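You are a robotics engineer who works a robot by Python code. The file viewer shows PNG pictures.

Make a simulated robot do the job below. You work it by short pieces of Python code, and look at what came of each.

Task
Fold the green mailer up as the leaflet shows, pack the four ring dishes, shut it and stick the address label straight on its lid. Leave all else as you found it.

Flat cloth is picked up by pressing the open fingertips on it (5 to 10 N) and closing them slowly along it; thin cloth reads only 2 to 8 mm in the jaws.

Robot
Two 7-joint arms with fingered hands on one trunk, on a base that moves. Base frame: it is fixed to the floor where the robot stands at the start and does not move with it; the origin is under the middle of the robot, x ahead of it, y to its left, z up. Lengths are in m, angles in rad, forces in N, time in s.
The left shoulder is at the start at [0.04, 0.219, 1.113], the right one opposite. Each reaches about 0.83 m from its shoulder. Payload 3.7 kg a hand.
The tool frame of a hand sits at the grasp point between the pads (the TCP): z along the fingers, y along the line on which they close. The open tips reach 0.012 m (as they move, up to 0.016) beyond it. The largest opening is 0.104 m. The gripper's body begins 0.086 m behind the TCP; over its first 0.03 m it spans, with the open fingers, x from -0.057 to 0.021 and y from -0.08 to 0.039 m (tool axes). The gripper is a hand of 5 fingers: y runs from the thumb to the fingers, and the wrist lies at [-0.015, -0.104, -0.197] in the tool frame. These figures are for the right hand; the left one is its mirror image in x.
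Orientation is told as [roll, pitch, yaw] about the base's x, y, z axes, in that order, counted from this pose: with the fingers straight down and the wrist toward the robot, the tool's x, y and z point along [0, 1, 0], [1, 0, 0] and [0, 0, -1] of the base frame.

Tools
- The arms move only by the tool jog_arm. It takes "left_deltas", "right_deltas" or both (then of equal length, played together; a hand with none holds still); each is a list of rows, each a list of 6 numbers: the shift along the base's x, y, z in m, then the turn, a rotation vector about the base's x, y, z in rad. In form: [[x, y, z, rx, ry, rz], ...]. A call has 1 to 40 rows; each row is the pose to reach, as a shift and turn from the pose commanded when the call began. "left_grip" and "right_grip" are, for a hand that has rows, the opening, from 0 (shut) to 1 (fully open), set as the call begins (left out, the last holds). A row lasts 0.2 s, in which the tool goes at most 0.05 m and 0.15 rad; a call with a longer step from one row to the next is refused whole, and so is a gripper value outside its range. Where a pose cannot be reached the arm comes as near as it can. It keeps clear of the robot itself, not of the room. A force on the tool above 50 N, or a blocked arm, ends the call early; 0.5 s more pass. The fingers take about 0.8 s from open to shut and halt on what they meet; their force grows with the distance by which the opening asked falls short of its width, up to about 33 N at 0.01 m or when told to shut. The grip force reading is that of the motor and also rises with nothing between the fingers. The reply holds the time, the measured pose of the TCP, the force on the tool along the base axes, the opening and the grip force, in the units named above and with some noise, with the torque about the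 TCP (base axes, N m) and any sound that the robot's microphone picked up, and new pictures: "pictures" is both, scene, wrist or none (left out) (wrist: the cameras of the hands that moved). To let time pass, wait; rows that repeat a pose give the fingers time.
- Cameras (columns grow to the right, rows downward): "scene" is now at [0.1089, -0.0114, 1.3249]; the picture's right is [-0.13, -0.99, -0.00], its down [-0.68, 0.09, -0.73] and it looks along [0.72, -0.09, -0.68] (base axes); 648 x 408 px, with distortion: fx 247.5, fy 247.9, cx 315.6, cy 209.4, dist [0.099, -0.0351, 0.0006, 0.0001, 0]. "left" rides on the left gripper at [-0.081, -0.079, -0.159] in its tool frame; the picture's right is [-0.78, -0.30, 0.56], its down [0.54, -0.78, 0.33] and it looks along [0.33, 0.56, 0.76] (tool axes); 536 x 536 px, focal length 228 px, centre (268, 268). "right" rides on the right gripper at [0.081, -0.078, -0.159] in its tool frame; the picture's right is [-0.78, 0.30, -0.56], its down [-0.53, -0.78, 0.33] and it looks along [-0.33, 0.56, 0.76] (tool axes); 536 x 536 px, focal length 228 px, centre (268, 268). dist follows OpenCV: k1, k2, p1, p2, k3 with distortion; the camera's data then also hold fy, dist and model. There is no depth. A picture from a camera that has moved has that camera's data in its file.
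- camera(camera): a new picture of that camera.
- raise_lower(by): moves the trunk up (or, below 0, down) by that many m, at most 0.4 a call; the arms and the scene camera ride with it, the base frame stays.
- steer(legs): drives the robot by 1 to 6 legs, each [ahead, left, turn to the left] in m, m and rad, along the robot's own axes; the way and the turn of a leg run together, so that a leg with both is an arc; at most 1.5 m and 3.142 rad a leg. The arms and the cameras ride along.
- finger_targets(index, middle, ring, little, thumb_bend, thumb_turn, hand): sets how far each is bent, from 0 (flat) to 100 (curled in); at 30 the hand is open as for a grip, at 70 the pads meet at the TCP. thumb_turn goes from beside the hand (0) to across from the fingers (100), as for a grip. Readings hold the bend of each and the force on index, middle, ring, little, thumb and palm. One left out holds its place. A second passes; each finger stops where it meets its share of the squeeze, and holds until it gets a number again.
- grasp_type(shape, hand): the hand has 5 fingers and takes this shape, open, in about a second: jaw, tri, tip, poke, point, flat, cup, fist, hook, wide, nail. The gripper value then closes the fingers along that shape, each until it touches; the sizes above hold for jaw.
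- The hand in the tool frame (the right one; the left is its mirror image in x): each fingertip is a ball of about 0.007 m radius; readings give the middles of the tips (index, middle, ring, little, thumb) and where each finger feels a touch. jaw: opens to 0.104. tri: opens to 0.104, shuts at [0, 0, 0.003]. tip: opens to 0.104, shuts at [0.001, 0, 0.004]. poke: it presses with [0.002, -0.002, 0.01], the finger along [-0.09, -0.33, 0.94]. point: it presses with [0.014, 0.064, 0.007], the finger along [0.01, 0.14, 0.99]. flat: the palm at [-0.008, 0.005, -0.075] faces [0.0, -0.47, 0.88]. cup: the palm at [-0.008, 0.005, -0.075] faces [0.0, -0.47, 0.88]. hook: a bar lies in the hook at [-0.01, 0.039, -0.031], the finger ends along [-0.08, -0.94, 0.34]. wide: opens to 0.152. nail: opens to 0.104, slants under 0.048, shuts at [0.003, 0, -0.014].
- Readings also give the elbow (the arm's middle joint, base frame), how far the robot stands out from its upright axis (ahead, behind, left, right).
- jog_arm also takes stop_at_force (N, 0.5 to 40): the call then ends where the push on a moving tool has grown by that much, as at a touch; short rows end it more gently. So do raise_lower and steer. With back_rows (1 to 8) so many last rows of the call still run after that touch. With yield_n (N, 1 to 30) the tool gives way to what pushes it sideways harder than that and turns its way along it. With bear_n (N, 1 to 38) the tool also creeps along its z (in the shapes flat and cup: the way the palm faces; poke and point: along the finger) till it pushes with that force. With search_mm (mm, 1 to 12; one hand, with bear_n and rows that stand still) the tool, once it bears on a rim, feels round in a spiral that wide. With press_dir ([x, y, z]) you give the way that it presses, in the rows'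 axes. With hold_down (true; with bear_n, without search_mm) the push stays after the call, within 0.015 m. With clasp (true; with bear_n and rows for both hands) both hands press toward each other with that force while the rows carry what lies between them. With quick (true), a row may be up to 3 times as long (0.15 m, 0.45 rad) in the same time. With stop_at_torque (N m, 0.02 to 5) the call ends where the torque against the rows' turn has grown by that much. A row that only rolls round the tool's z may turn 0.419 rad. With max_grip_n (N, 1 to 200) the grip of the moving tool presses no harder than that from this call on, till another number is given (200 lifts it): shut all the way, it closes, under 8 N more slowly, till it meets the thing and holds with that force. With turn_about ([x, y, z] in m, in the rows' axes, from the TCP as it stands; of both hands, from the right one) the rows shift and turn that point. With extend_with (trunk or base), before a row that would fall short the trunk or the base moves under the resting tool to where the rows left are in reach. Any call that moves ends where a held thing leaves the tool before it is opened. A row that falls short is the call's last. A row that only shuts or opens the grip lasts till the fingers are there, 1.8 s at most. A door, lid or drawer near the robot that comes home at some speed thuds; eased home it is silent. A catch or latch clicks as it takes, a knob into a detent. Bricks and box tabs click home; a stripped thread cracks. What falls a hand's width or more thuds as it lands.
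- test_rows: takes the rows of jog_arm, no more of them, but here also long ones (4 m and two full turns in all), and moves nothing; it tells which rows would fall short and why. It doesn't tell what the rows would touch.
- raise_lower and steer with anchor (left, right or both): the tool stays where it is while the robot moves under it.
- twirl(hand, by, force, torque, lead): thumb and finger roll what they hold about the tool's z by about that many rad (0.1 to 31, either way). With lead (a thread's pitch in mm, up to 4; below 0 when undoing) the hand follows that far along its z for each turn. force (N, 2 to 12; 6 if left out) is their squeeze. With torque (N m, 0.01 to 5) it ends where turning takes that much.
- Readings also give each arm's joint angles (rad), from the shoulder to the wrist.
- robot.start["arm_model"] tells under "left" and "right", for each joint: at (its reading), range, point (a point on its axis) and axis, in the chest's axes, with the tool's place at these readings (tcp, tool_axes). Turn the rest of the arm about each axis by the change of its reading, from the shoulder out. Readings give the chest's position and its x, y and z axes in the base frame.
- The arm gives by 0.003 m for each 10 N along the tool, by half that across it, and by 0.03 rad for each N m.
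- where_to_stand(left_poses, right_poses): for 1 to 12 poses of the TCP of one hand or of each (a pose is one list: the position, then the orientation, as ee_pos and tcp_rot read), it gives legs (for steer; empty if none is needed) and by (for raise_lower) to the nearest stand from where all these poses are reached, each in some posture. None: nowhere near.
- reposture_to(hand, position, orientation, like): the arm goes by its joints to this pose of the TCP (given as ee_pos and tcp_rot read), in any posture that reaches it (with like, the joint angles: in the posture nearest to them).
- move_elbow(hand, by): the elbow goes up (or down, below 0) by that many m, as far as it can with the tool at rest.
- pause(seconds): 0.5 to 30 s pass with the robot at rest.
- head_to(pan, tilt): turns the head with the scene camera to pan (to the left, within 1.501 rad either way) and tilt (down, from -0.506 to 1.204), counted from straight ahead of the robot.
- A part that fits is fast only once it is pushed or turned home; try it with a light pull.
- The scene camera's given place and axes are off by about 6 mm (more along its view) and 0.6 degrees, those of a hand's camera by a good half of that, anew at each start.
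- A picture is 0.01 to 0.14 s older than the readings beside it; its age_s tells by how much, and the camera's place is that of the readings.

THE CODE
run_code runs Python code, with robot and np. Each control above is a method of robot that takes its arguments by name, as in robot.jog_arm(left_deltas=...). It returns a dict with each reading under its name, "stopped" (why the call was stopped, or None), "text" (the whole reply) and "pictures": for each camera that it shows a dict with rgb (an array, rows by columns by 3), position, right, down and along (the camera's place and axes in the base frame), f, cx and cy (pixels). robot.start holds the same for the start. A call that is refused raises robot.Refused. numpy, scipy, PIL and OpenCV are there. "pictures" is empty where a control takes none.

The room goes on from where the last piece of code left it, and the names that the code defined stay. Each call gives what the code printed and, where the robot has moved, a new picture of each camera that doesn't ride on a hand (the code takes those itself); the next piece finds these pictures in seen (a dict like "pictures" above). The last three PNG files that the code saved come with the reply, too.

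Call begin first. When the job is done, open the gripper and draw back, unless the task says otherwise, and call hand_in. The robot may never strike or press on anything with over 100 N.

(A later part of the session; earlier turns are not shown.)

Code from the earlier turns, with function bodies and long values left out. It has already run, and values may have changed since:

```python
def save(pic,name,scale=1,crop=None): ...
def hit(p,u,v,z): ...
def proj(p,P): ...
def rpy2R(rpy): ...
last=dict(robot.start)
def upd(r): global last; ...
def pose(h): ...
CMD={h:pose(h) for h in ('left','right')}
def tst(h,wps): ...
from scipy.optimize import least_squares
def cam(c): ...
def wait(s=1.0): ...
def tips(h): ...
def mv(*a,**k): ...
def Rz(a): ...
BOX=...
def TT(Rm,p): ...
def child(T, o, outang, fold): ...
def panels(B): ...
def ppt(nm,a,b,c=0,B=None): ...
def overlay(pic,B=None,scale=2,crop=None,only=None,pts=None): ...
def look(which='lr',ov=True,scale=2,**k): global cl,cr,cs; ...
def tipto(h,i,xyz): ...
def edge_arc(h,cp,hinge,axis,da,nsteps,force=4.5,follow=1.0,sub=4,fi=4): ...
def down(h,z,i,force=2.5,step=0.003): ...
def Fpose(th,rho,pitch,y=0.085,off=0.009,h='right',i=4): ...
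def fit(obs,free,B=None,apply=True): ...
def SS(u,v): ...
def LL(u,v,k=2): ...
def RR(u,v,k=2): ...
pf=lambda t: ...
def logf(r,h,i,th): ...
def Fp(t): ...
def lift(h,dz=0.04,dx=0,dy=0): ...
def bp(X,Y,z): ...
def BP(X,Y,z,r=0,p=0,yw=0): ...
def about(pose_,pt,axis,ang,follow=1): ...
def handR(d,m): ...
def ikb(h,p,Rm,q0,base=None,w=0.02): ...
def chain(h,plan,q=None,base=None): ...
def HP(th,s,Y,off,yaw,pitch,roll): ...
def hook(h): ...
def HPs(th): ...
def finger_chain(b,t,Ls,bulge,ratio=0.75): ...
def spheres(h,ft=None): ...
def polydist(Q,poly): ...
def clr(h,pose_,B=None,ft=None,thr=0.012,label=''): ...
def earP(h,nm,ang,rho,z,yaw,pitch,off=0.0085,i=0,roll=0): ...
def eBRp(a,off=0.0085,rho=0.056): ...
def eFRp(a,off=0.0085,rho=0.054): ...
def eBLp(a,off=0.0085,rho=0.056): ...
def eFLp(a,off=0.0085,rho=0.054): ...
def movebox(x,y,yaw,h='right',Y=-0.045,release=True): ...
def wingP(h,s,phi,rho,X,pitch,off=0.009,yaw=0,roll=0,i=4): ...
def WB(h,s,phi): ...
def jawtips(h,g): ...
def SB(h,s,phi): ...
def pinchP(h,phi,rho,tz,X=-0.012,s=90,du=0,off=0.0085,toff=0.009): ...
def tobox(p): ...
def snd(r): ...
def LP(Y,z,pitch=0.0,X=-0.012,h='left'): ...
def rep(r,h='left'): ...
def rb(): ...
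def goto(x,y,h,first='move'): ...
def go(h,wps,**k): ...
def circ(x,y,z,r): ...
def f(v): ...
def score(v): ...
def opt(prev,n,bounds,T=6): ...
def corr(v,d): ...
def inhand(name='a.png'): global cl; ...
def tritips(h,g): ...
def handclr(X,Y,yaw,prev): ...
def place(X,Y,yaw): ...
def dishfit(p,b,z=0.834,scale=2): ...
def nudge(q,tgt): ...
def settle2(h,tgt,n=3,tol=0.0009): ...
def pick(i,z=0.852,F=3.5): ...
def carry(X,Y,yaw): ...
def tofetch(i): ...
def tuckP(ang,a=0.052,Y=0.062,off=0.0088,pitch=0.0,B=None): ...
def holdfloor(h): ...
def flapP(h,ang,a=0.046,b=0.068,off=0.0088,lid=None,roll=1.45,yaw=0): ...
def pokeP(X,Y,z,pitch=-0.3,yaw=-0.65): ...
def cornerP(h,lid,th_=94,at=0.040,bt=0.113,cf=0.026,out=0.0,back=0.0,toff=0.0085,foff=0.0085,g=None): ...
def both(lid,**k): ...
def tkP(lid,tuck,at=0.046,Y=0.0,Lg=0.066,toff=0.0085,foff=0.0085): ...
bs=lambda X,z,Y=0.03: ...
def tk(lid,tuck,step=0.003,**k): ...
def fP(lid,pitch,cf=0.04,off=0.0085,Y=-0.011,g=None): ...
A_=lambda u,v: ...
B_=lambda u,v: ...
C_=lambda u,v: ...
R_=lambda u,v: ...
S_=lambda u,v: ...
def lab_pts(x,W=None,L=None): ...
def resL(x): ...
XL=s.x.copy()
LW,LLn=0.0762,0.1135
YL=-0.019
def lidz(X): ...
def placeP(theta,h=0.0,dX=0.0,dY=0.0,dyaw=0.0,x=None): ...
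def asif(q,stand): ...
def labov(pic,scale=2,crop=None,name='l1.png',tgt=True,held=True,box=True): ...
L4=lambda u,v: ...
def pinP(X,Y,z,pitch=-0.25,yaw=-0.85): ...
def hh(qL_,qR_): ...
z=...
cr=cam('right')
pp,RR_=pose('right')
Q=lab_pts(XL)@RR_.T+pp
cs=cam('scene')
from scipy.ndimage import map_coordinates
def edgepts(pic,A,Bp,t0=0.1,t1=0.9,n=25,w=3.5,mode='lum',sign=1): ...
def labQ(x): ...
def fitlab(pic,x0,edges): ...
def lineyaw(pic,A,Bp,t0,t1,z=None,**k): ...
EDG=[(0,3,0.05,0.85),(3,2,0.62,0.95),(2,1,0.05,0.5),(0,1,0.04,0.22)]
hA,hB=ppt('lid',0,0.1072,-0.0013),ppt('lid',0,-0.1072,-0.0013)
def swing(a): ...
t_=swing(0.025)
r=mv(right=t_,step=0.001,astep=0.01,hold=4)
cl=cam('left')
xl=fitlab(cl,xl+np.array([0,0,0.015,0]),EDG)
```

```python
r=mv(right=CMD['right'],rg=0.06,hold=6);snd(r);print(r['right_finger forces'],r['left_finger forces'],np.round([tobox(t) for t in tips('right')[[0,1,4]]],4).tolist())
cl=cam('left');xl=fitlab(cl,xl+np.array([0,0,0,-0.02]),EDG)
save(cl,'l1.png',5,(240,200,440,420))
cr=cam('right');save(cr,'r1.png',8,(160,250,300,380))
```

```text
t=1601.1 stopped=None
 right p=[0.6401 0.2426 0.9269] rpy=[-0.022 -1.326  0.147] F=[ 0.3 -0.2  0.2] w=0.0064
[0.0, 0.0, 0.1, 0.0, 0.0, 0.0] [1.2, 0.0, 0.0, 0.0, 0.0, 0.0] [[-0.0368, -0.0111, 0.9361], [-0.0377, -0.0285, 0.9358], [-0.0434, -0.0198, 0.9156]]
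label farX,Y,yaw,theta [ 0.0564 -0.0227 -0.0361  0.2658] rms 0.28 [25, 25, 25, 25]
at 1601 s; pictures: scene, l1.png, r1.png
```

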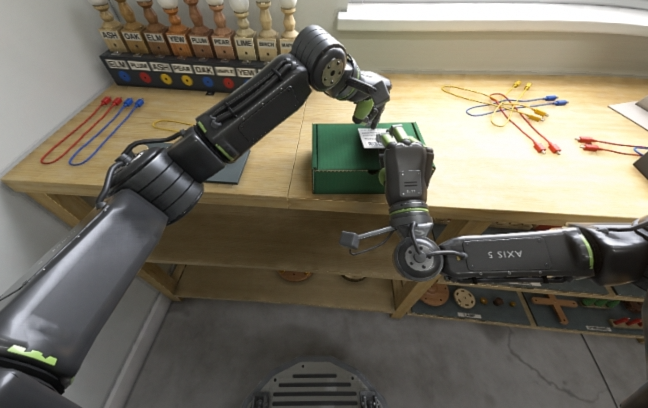

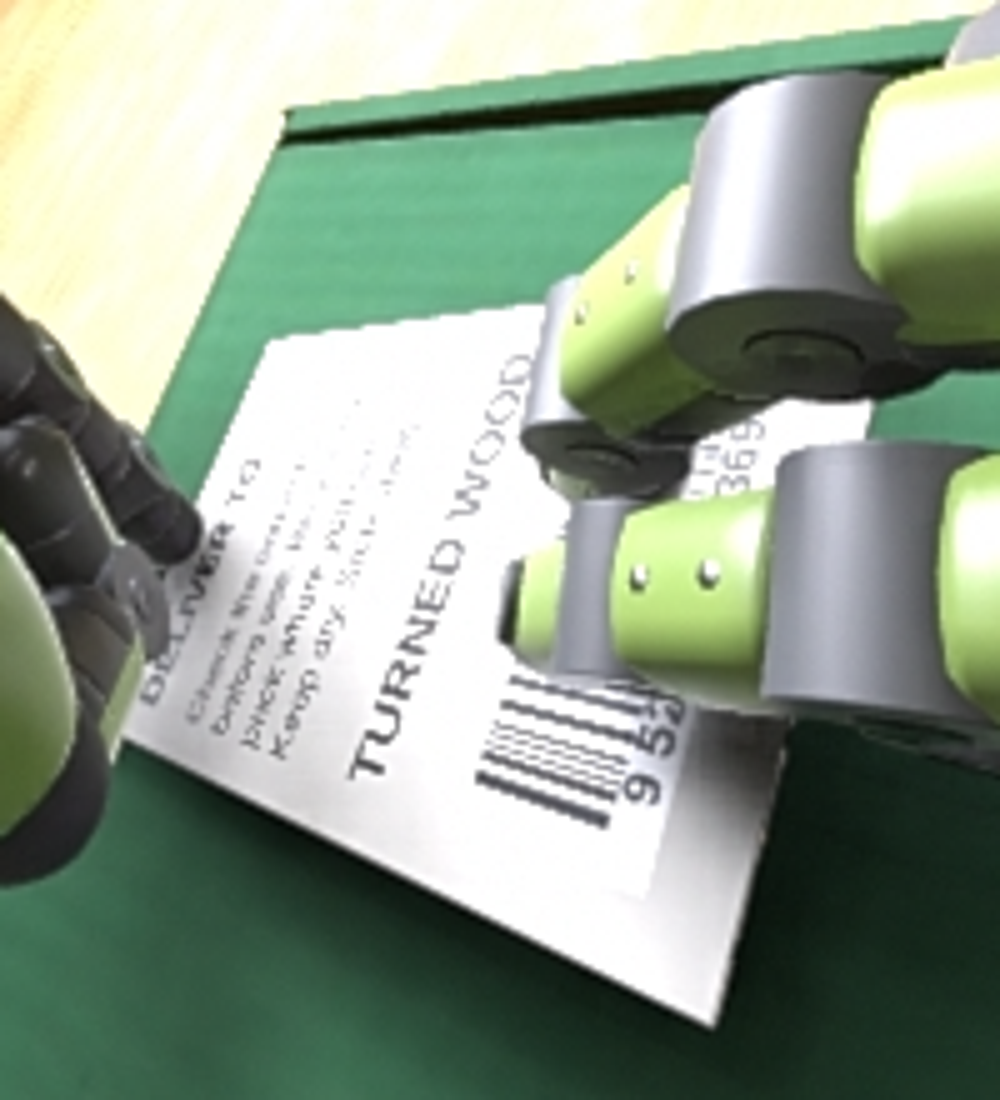

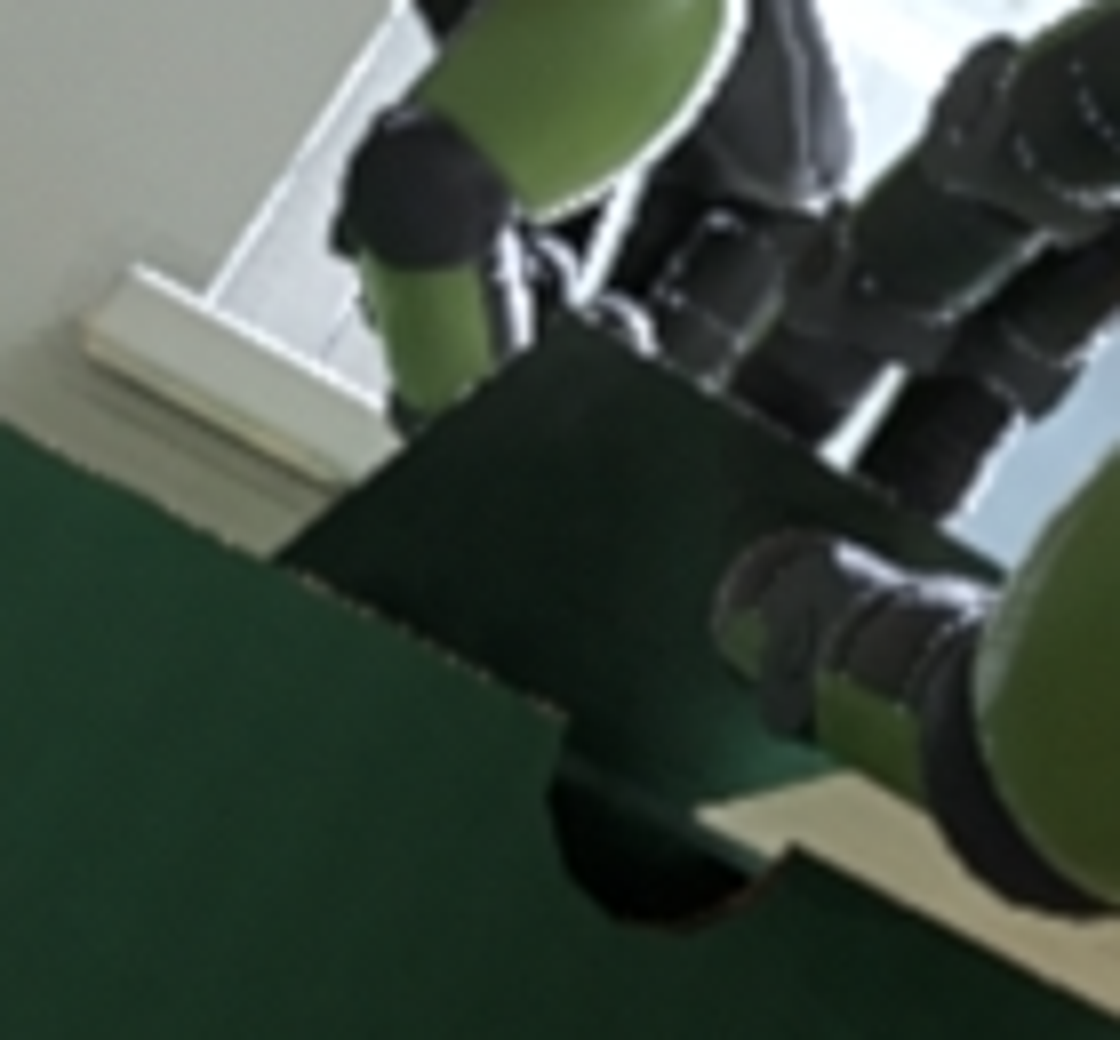

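```python
r=mv(right=CMD['right'],rg=0.0,hold=8,max_grip_n=5);wait(1.0);print(last['right_finger forces'],last['left_finger forces'])
cl=cam('left');xl=fitlab(cl,xl+np.array([0,0,0,0.025]),EDG)
a_=-0.008-xl[2];print('swing',a_)
t_=swing(a_);r=mv(right=t_,step=0.001,astep=0.01,hold=4);r=wait(2.0);rep(r,'right');print(r['left_finger forces'],r['left_mean force'])
cl=cam('left');xl=fitlab(cl,xl+np.array([0,0,a_*0.8,0]),EDG)
print('hinge L',lineyaw(cl,hA,hB,0.03,0.25,mode='red'),'hinge R',lineyaw(cl,hA,hB,0.65,0.95,mode='red'))
print('far edge',lineyaw(cl,labQ(xl)[3],labQ(xl)[2],0.62,0.95,mode='red'))
save(cl,'l1.png',5,(240,200,440,420))
```

```text
t=1603.6 stopped=None
 right p=[0.64   0.2426 0.9269] rpy=[-0.022 -1.326  0.147] F=[ 0.1 -0.4 -0.7] w=0.0000
[2.8, 2.2, 0.1, 0.0, 5.1, 0.0] [0.7, 0.0, 0.0, 0.1, 0.0, 0.0]
label farX,Y,yaw,theta [ 0.0552 -0.0222 -0.0314  0.2895] rms 0.17 [25, 25, 25, 25]
swing 0.02340725629216813
t=1606.3 stopped=None
 right p=[0.6404 0.2391 0.9259] rpy=[-0.028 -1.328  0.183] F=[-0.8  0.3  0.8] w=0.0000
   f [-0.0395 -0.0328  0.9302] th [-0.0429 -0.0239  0.9188] [3.1, 2.1, 0.1, 0.1, 5.3, 0.0] F [-0.1  0.2 -0.1] w 0.0
[0.8, 0.0, 0.0, 0.1, 0.0, 0.0] [0.17, -0.02, 0.8]
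label farX,Y,yaw,theta [ 0.0551 -0.022  -0.0031  0.2852] rms 0.26 [25, 25, 25, 25]
hinge L (array([0.0774, 0.0777]), np.float64(-0.007), 25) hinge R (array([ 0.0764, -0.0674]), np.float64(-0.0043), 23)
far edge (array([ 0.0551, -0.0437]), np.float64(0.0016), 25)
at 1608 s; pictures: scene, l1.png
```

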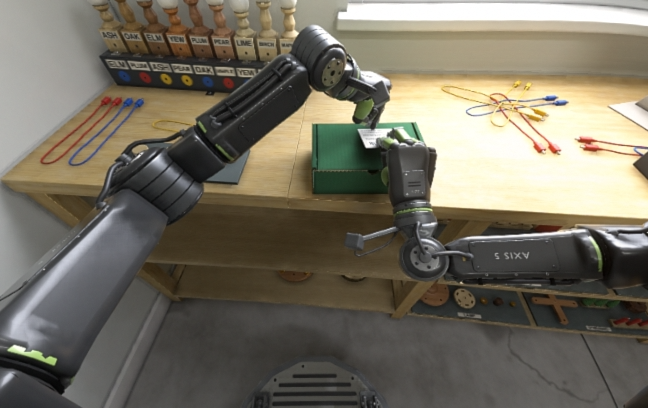

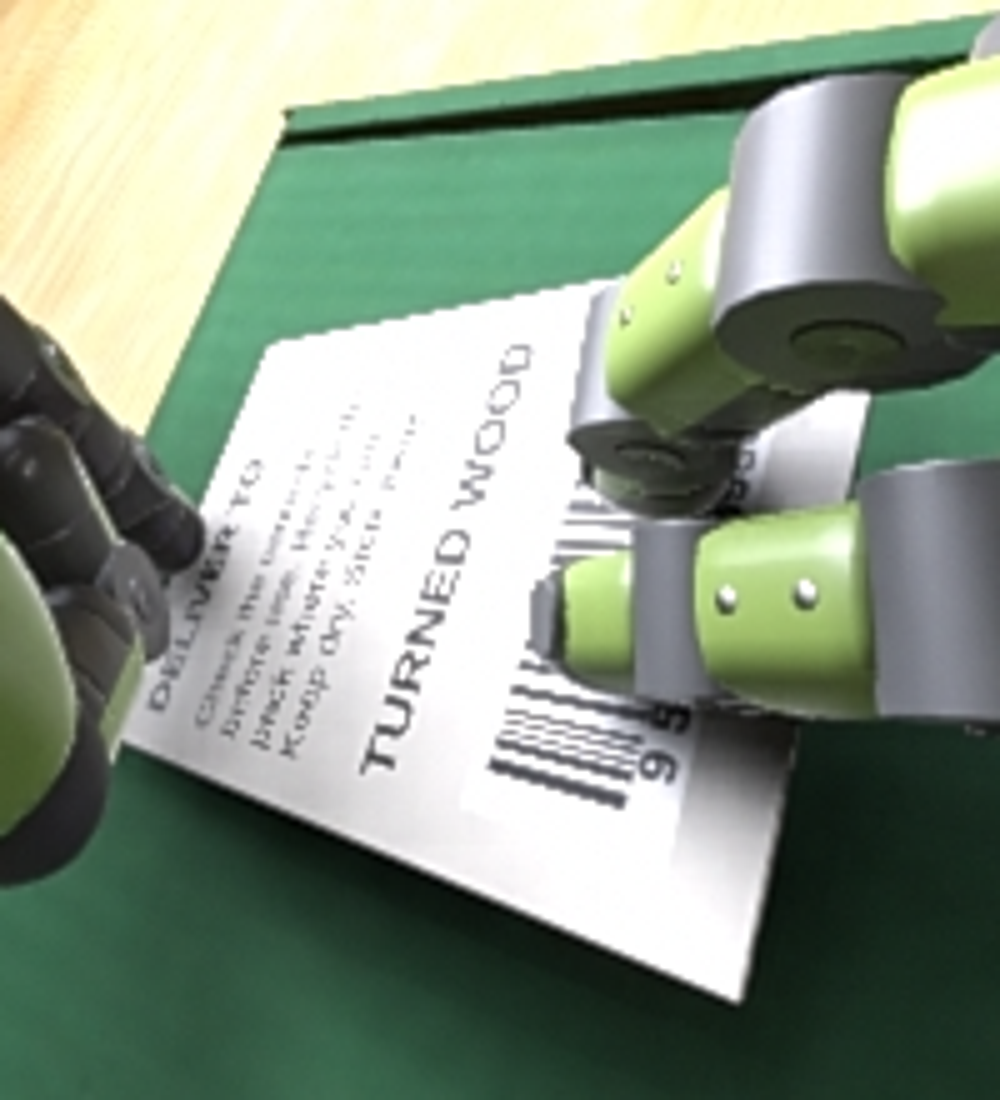

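```python
zpin=0.9028
r=mv(left=pinP(0.0512,YL,zpin),step=0.0006,hold=4,show=False);snd(r);print(np.round(tobox(tips('left')[0]),4),r['left_finger forces'],r['left_mean force'])
cl=cam('left');xl=fitlab(cl,xl,EDG)
print(last['right_bend'])
b=last['right_bend']
r=upd(robot.finger_targets(hand='right',index=b[0]-7,middle=b[1]-7));r=wait(1.0);snd(r)
print(r['right_finger forces'],r['left_finger forces'],np.round([tobox(t) for t in tips('right')[[0,1,4]]],4).tolist())
cl=cam('left');xl=fitlab(cl,xl,EDG)
print('hinge L',lineyaw(cl,hA,hB,0.03,0.25,mode='red'),'hinge R',lineyaw(cl,hA,hB,0.65,0.95,mode='red'))
save(cl,'l1.png',5,(240,200,440,420))
```

```text
[ 0.0501 -0.0189  0.9037] [2.8, 0.0, 0.0, 0.0, 0.1, 0.0] [1.51, 0.14, 2.36]
label farX,Y,yaw,theta [ 0.0545 -0.0211 -0.0005  0.2904] rms 0.17 [25, 25, 25, 25]
[70.0, 71.0, 100.0, 100.0, 70.0, 100.0]
[0.0, 0.0, 0.0, 0.0, 0.2, 0.0] [1.8, 0.0, 0.0, 0.0, 0.0, 0.0] [[-0.0366, -0.0116, 0.9382], [-0.0385, -0.0311, 0.9375], [-0.0424, -0.0248, 0.9192]]
label farX,Y,yaw,theta [ 0.0534 -0.0208  0.0039  0.3156] rms 0.24 [25, 25, 25, 25]
hinge L (array([0.077 , 0.0776]), np.float64(-0.009), 25) hinge R (array([ 0.0759, -0.0658]), np.float64(0.0029), 24)
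at 1612 s; pictures: scene, l1.png
```

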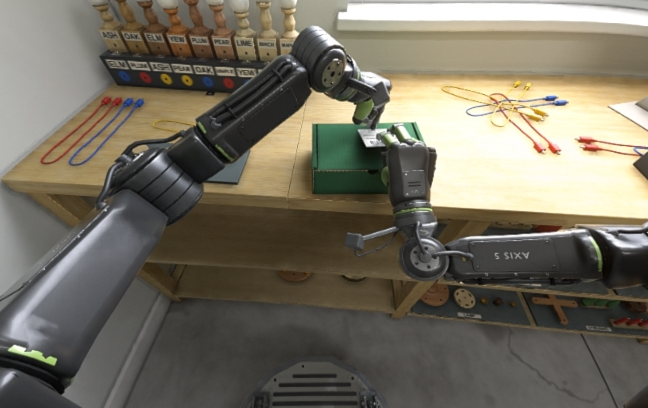

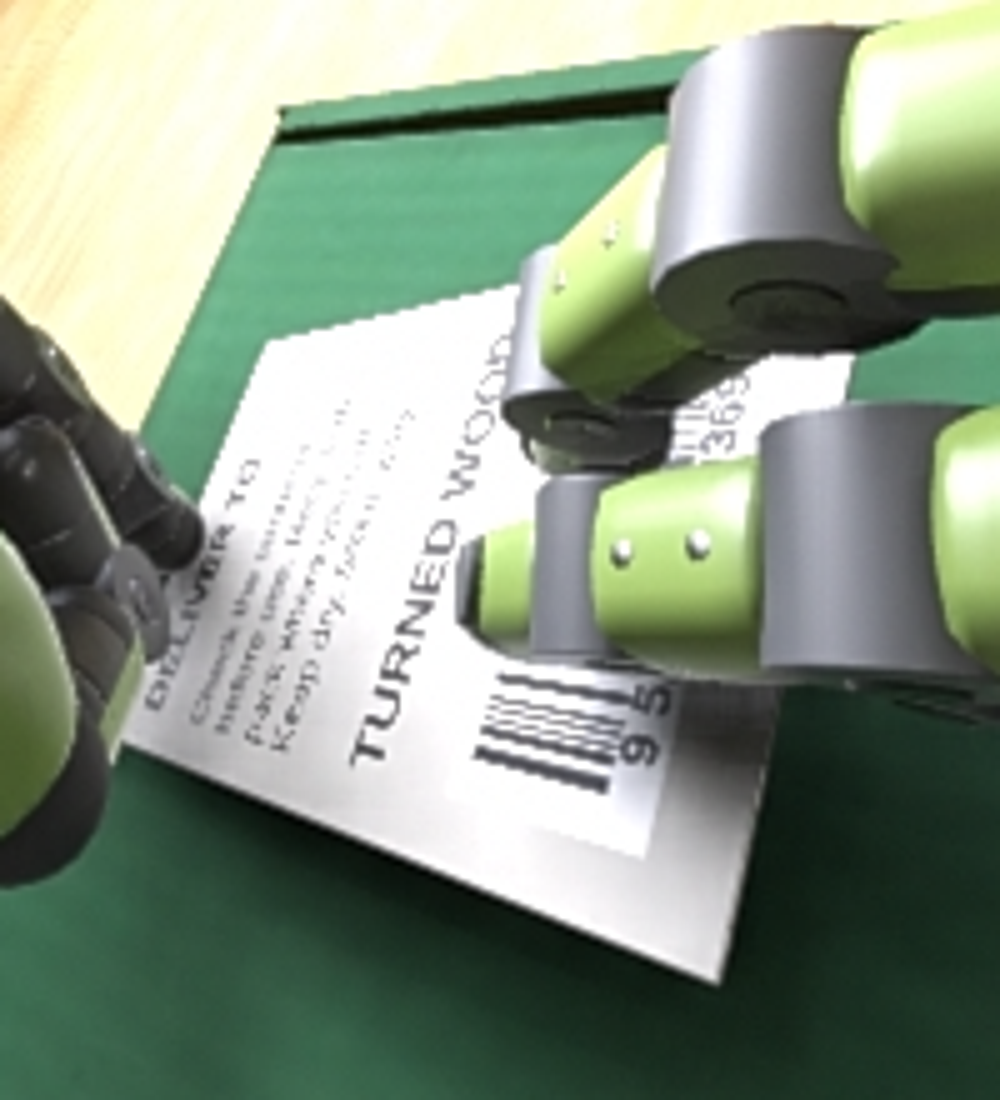

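```python
eX=Rz(BOX['yaw'])@np.array([1.,0,0]);pR=CMD['right']
for d,dz,zl in ((0.008,-0.001,0.9027),(0.014,-0.002,0.9024),(0.019,-0.003,0.9020),(0.028,-0.003,0.9016)):
    r=mv(right=(pR[0]-eX*d+np.array([0,0,dz]),pR[1]),left=pinP(0.0512,YL,zl),step=0.0012,hold=3,show=False);snd(r)
    print(d,r['stopped'],'th',np.round(tobox(tips('right')[4]),4),r['right_finger forces'],'pin',np.round(tobox(tips('left')[0]),4),r['left_finger forces'][0])
cl=cam('left');save(cl,'l1.png',4,(230,190,480,450))
cr=cam('right');save(cr,'r1.png',8,(160,250,300,380))
```

```text
0.008 None th [-0.0504 -0.0244  0.9188] [0.0, 0.0, 0.1, 0.1, 0.0, 0.1] pin [ 0.0517 -0.02    0.9009] 1.0
0.014 None th [-0.0562 -0.0225  0.9169] [0.0, 0.0, 0.0, 0.0, 0.1, 0.0] pin [ 0.0528 -0.0217  0.9017] 0.7
0.019 None th [-0.0589 -0.0245  0.9169] [0.1, 0.0, 0.0, 0.0, 0.1, 0.0] pin [ 0.053  -0.0212  0.9017] 2.5
0.028 None th [-0.0715 -0.024   0.9161] [0.0, 0.0, 0.0, 0.1, 0.1, 0.0] pin [ 0.051  -0.0207  0.9008] 3.2
at 1621 s; pictures: scene, l1.png, r1.png
```

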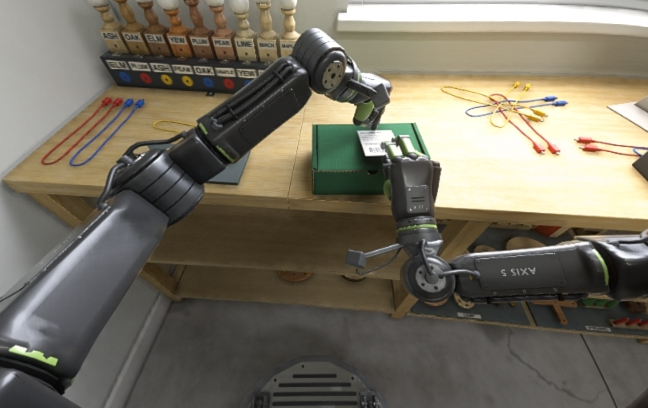

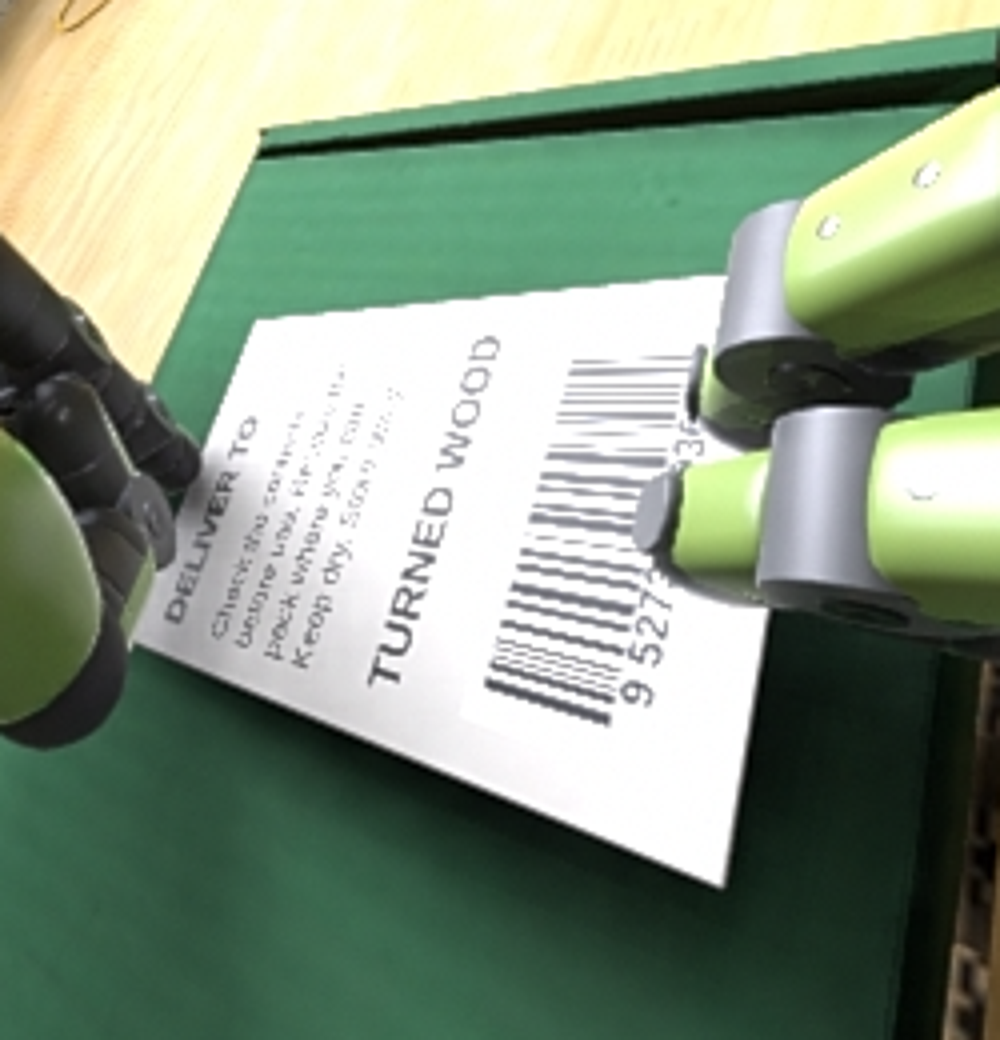

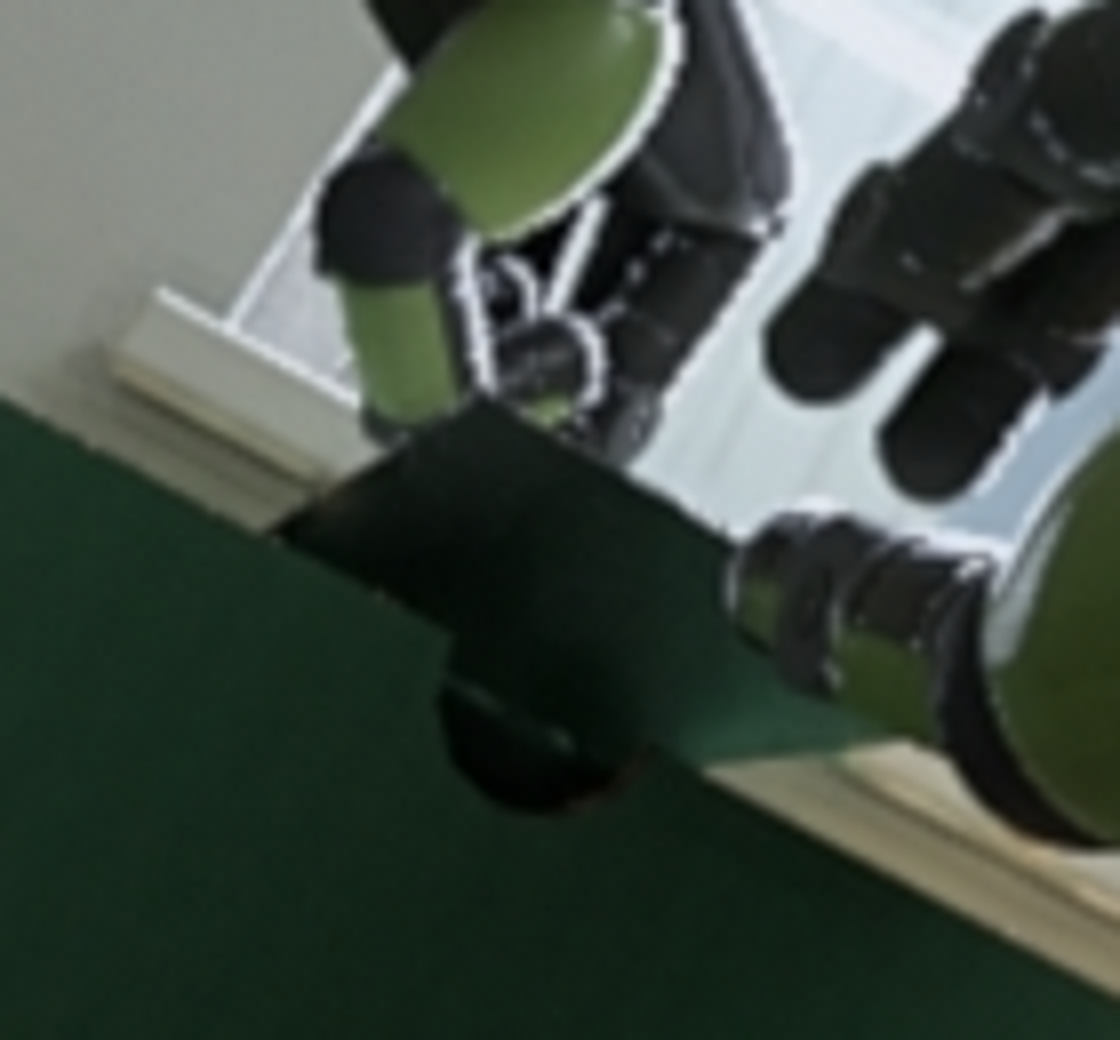

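```python
EDG2=[(0,3,0.05,0.85),(3,2,0.62,0.95),(2,1,0.05,0.7),(0,1,0.04,0.4)]
print([np.round(tobox(hit(cl,230+u/4-0.5,190+v/4-0.5,z)),4).tolist() for u,v,z in ((722,887,0.915),(256,321,0.8955))])
xl=fitlab(cl,[0.052,-0.021,0.0,0.2],EDG2)
r=mv(right=(pR[0]-eX*0.05+np.array([0,0,0.0]),pR[1]),step=0.003,hold=3,show=False);snd(r)
print('th',np.round(tobox(tips('right')[4]),4),r['right_finger forces'],'pin',np.round(tobox(tips('left')[0]),4),r['left_finger forces'][0],r.get('left_contact_force'))
cl=cam('left');save(cl,'l1.png',4,(230,190,480,450));xl=fitlab(cl,xl,EDG2)
cr=cam('right');save(cr,'r1.png',8,(160,250,300,380))
```

```text
[[-0.0617, 0.0157, 0.915], [0.0501, -0.0584, 0.8955]]
label farX,Y,yaw,theta [ 0.0498 -0.0207  0.0129  0.1894] rms 0.12 [25, 25, 25, 24]
th [-0.0927 -0.0238  0.9201] [0.0, 0.1, 0.0, 0.0, 0.0, 0.0] pin [ 0.0514 -0.0221  0.9004] 3.4 [-1.2, 0.8, 3.3]
label farX,Y,yaw,theta [ 0.0497 -0.0209  0.0126 -0.0431] rms 0.16 [25, 25, 25, 25]
at 1623 s; pictures: scene, l1.png, r1.png
```

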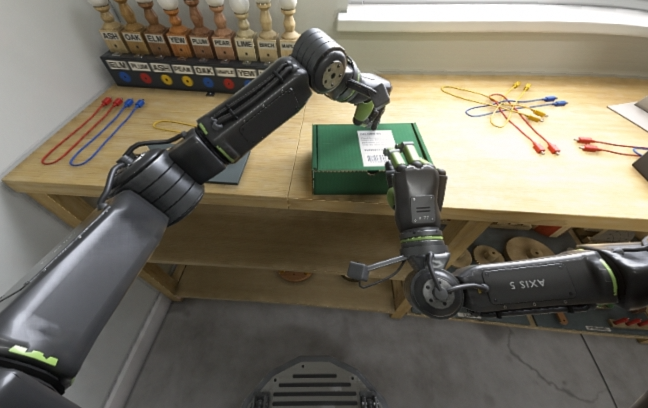

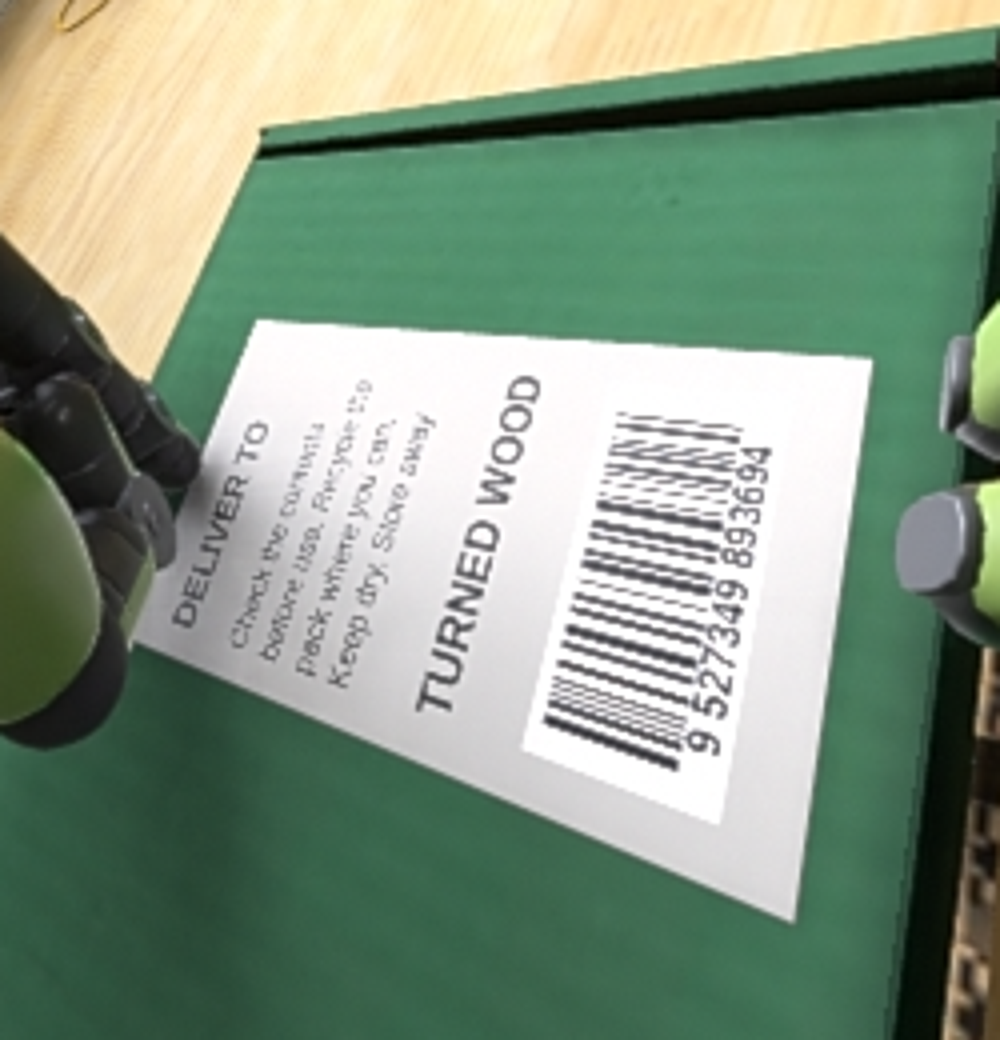

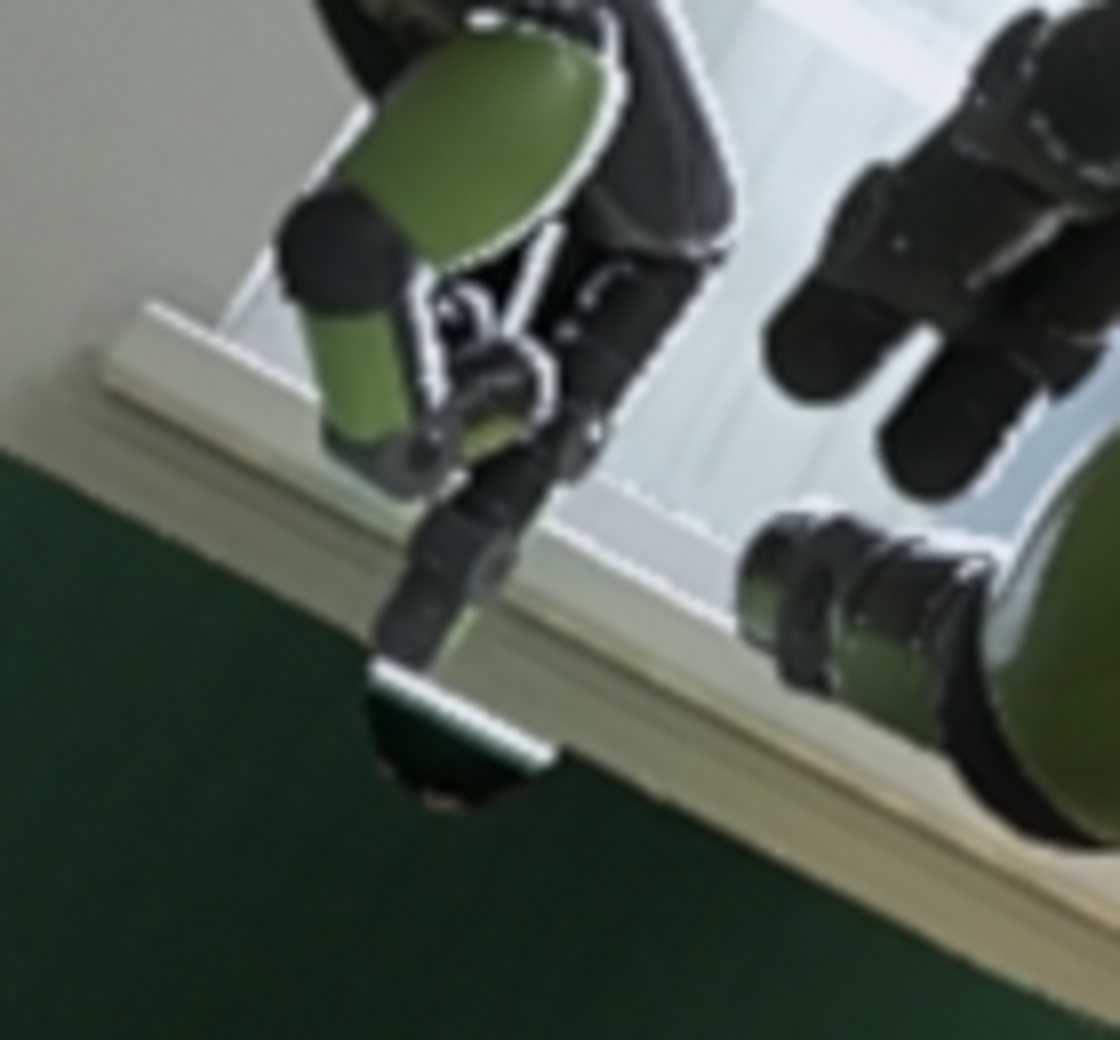

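```python
r=mv(left=pinP(0.0515,YL,0.912),step=0.002,hold=1,show=False)
tst('right',[(pR[0]-eX*0.075+np.array([0,-0.03,0.02]),pR[1])])
go('right',[(pR[0]-eX*0.075+np.array([0,-0.03,0.02]),pR[1])],step=0.01,hold=1)
cl=cam('left');EDG3=[(0,3,0.05,0.8),(3,2,0.65,0.95),(2,1,0.05,0.95),(0,1,0.04,0.95)];xl=fitlab(cl,xl,EDG3)
go('left',[pinP(-0.006,-0.021,0.908)],step=0.008,hold=2);print(settle2('left',pinP(-0.006,-0.021,0.906)))
for z in np.arange(0.904,0.8975,-0.0005):
    r=mv(left=pinP(-0.006,-0.021,z),step=0.001,hold=3,show=False);snd(r)
    print(round(z,4),np.round(tobox(tips('left')[0]),4),r['left_finger forces'][0],r.get('left_mean force'))
    if r['left_finger forces'][0]>0.35: break
zc=z
cl=cam('left');save(cl,'l1.png',3,(160,170,500,480))
```

```text
right hand would fall short: row 1 (row 1: joint 4 at its end (1 is at the shoulder); short by 0.009 m and 0.0 rad; the last pose is in reach with the trunk moved by 0.05 m; with extend_with the robot looks for a place from which the rows are in reach)
Traceback (most recent call last):
  File "code213", line 3, in <module>
    go('right',[(pR[0]-eX*0.075+np.array([0,-0.03,0.02]),pR[1])],step=0.01,hold=1)
    ~~^^^^^^^^^^^^^^^^^^^^^^^^^^^^^^^^^^^^^^^^^^^^^^^^^^^^^^^^^^^^^^^^^^^^^^^^^^^^
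  File "code116", line 6, in go
    if not t.startswith('every row'): raise RuntimeError(t)
                                      ^^^^^^^^^^^^^^^^^^^^^
RuntimeError: right hand would fall short: row 1 (row 1: joint 4 at its end (1 is at the shoulder); short by 0.009 m and 0.0 rad; the last pose is in reach with the trunk moved by 0.05 m; with extend_with the robot looks for a place from which the rows are in reach)
at 1625 s; pictures: scene
```

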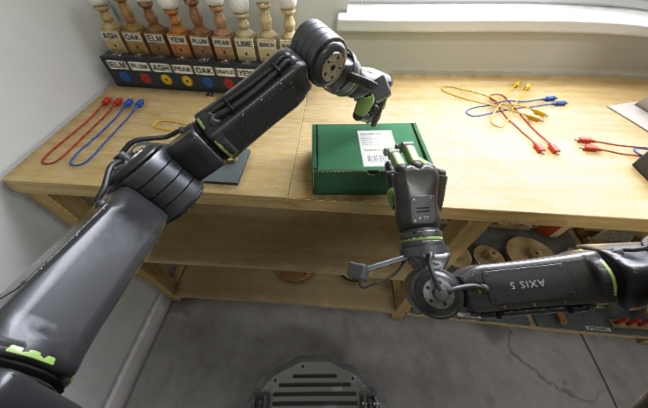

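```python
wpR=[BP(-0.09,-0.06,0.935,0,-1.5,0),BP(-0.07,-0.16,0.945,0,-1.5,0),BP(-0.02,-0.26,0.96,0,-1.45,0)]
go('right',wpR,step=0.012,astep=0.05,hold=1)
cl=cam('left');EDG3=[(0,3,0.05,0.8),(3,2,0.65,0.95),(2,1,0.05,0.95),(0,1,0.04,0.95)];xl=fitlab(cl,xl,EDG3)
go('left',[pinP(-0.006,-0.021,0.908)],step=0.008,hold=2);print(settle2('left',pinP(-0.006,-0.021,0.906)))
for z in np.arange(0.904,0.8975,-0.0005):
    r=mv(left=pinP(-0.006,-0.021,z),step=0.001,hold=3,show=False);snd(r)
    print(round(z,4),np.round(tobox(tips('left')[0]),4),r['left_finger forces'][0],r.get('left_mean force'))
    if r['left_finger forces'][0]>0.35: break
zc=z
cl=cam('left');save(cl,'l1.png',3,(160,170,500,480))
```

```text
t=1629.8 stopped=None
 right p=[0.6857 0.0044 0.9601] rpy=[ 0.01  -1.444  0.083] F=[ 0.6  0.8 -0.3] w=0.0108
label farX,Y,yaw,theta [ 0.0497 -0.0208  0.0126 -0.0347] rms 0.27 [25, 25, 25, 25]
t=1631.8 stopped=None
 left p=[0.6787 0.2475 0.9102] rpy=[ 0.001 -0.254 -0.755] F=[ 0.5  0.2 -0.2] w=0.0001
[ 0.0001 -0.0002 -0.0004]
0.904 [-0.0077 -0.0203  0.9026] 0.0 [0.31, -0.09, 0.15]
0.9035 [-0.007  -0.0201  0.9015] 0.0 [-0.22, 0.01, 0.28]
0.903 [-0.0069 -0.0201  0.9016] 0.0 [0.13, 0.01, 0.21]
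0.9025 [-0.007  -0.02    0.9012] 0.2 [0.19, -0.22, 0.04]
0.902 [-0.007  -0.02    0.9012] 0.2 [0.22, -0.22, 0.1]
0.9015 [-0.0072 -0.0199  0.901 ] 2.6 [0.36, 0.18, 2.23]
at 1641 s; pictures: scene, l1.png
```

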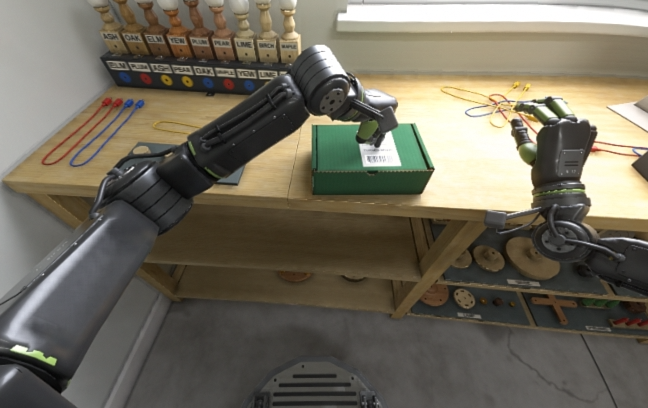

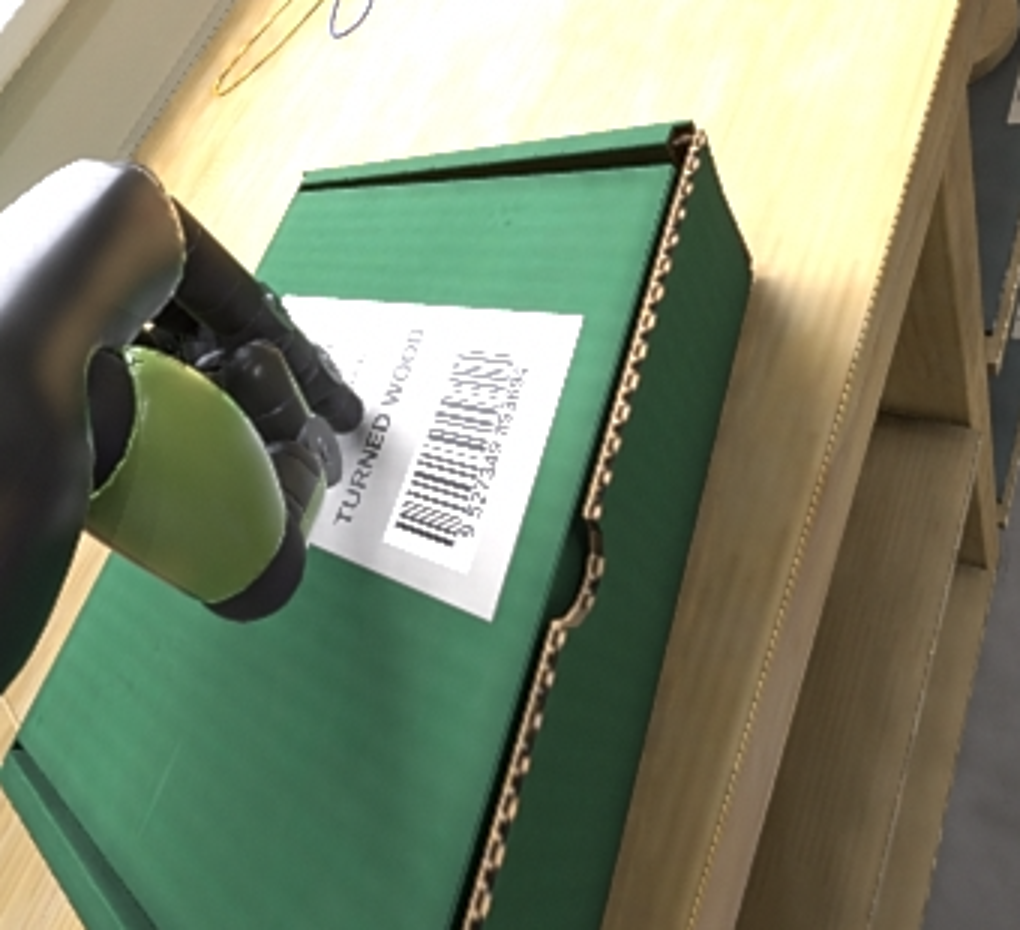

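```python
EDG4=[(0,3,0.05,0.42),(2,1,0.25,0.95),(0,1,0.04,0.95)]
def lidedges(pic):
    B=BOX
    return lineyaw(pic,ppt('lid',0.15,0.1072,-0.0013),ppt('lid',0.15,-0.1072,-0.0013),0.1,0.9,mode='lum')
x0_=fitlab(cl,xl,EDG4);print(lidedges(cl))
r=mv(left=pinP(-0.002,-0.021,zc+0.0002),step=0.001,hold=4,show=False);snd(r)
print(np.round(tobox(tips('left')[0]),4),r['left_finger forces'][0],r.get('left_mean force'))
cl=cam('left');x1_=fitlab(cl,x0_+np.array([0.002,0,0,0]),EDG4);print(lidedges(cl));save(cl,'l1.png',3,(160,170,500,480))
```

```text
label farX,Y,yaw,theta [ 0.0508 -0.0199  0.0108 -0.0377] rms 0.13 [25, 25, 25]
(array([-0.0761,  0.    ]), np.float64(-0.0071), 25)
[-0.0041 -0.02    0.9005] 2.4 [-1.4, -0.1, 2.67]
label farX,Y,yaw,theta [ 0.0506 -0.0206  0.0112 -0.0352] rms 0.1 [25, 25, 25]
(array([-0.0763,  0.    ]), np.float64(-0.0059), 25)
at 1643 s; pictures: scene, l1.png
```

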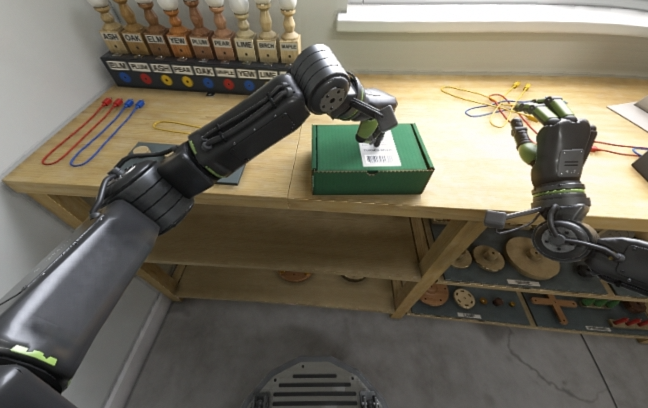

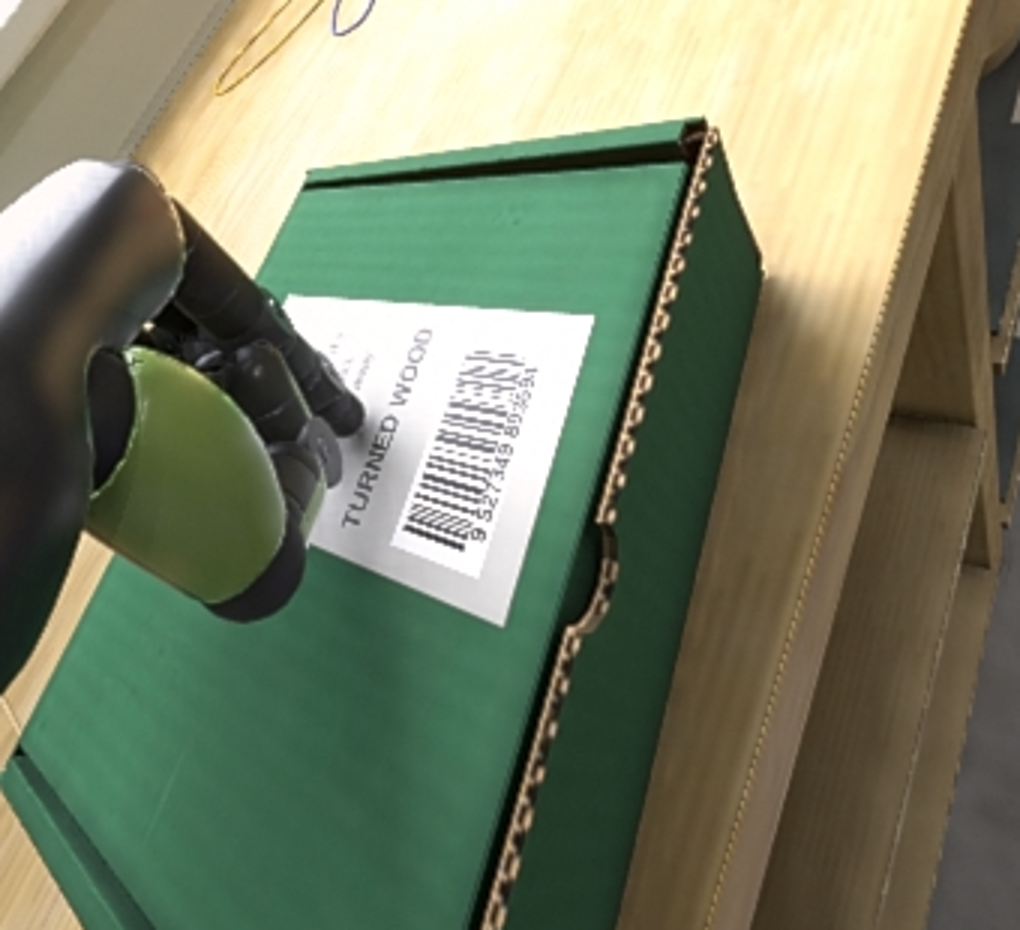

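```python
def pressat(X,Y,F=7.0):
    pp_=lambda z: pinP(X,Y,z,pitch=-0.3,yaw=-0.75)
    z0=lidz(X)+0.0075
    go('left',[pp_(z0+0.009)],step=0.012,astep=0.05,show=False)
    r=mv(left=pp_(z0+0.0015),step=0.003,hold=2,show=False)
    z=z0+0.0015
    for k in range(8):
        f=r['left_finger forces'][0]
        if f>F-1.0: break
        z-=0.0012 if f<3 else 0.0007
        r=mv(left=pp_(z),step=0.002,hold=2,show=False);snd(r)
    r=wait(1.0);snd(r)
    print((X,Y),np.round(tobox(tips('left')[0]),4),'F',r['left_finger forces'][0],r['left_mean force'],'cmd dz',round(z-z0,4))
    mv(left=pp_(z0+0.009),step=0.004,show=False)
mv(left=pinP(-0.003,-0.021,0.911),step=0.003,show=False)
pressat(-0.007,-0.021)
for X,Y in ((0.039,-0.021),(0.039,0.007),(0.039,-0.049)): pressat(X,Y)
cl=cam('left');save(cl,'l1.png',3,(160,170,500,480))
```

```text
(-0.007, -0.021) [-0.009  -0.02    0.9011] F 6.6 [-0.96, 0.24, 6.72] cmd dz -0.0035
(0.039, -0.021) [ 0.0396 -0.0202  0.903 ] F 6.7 [-0.63, 2.21, 6.76] cmd dz -0.003
(0.039, 0.007) [0.0372 0.0056 0.9024] F 6.7 [-1.7, 0.66, 6.88] cmd dz -0.003
(0.039, -0.049) [ 0.0393 -0.0505  0.9023] F 6.8 [-2.27, 1.15, 6.38] cmd dz -0.0037
at 1679 s; pictures: scene, l1.png
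```

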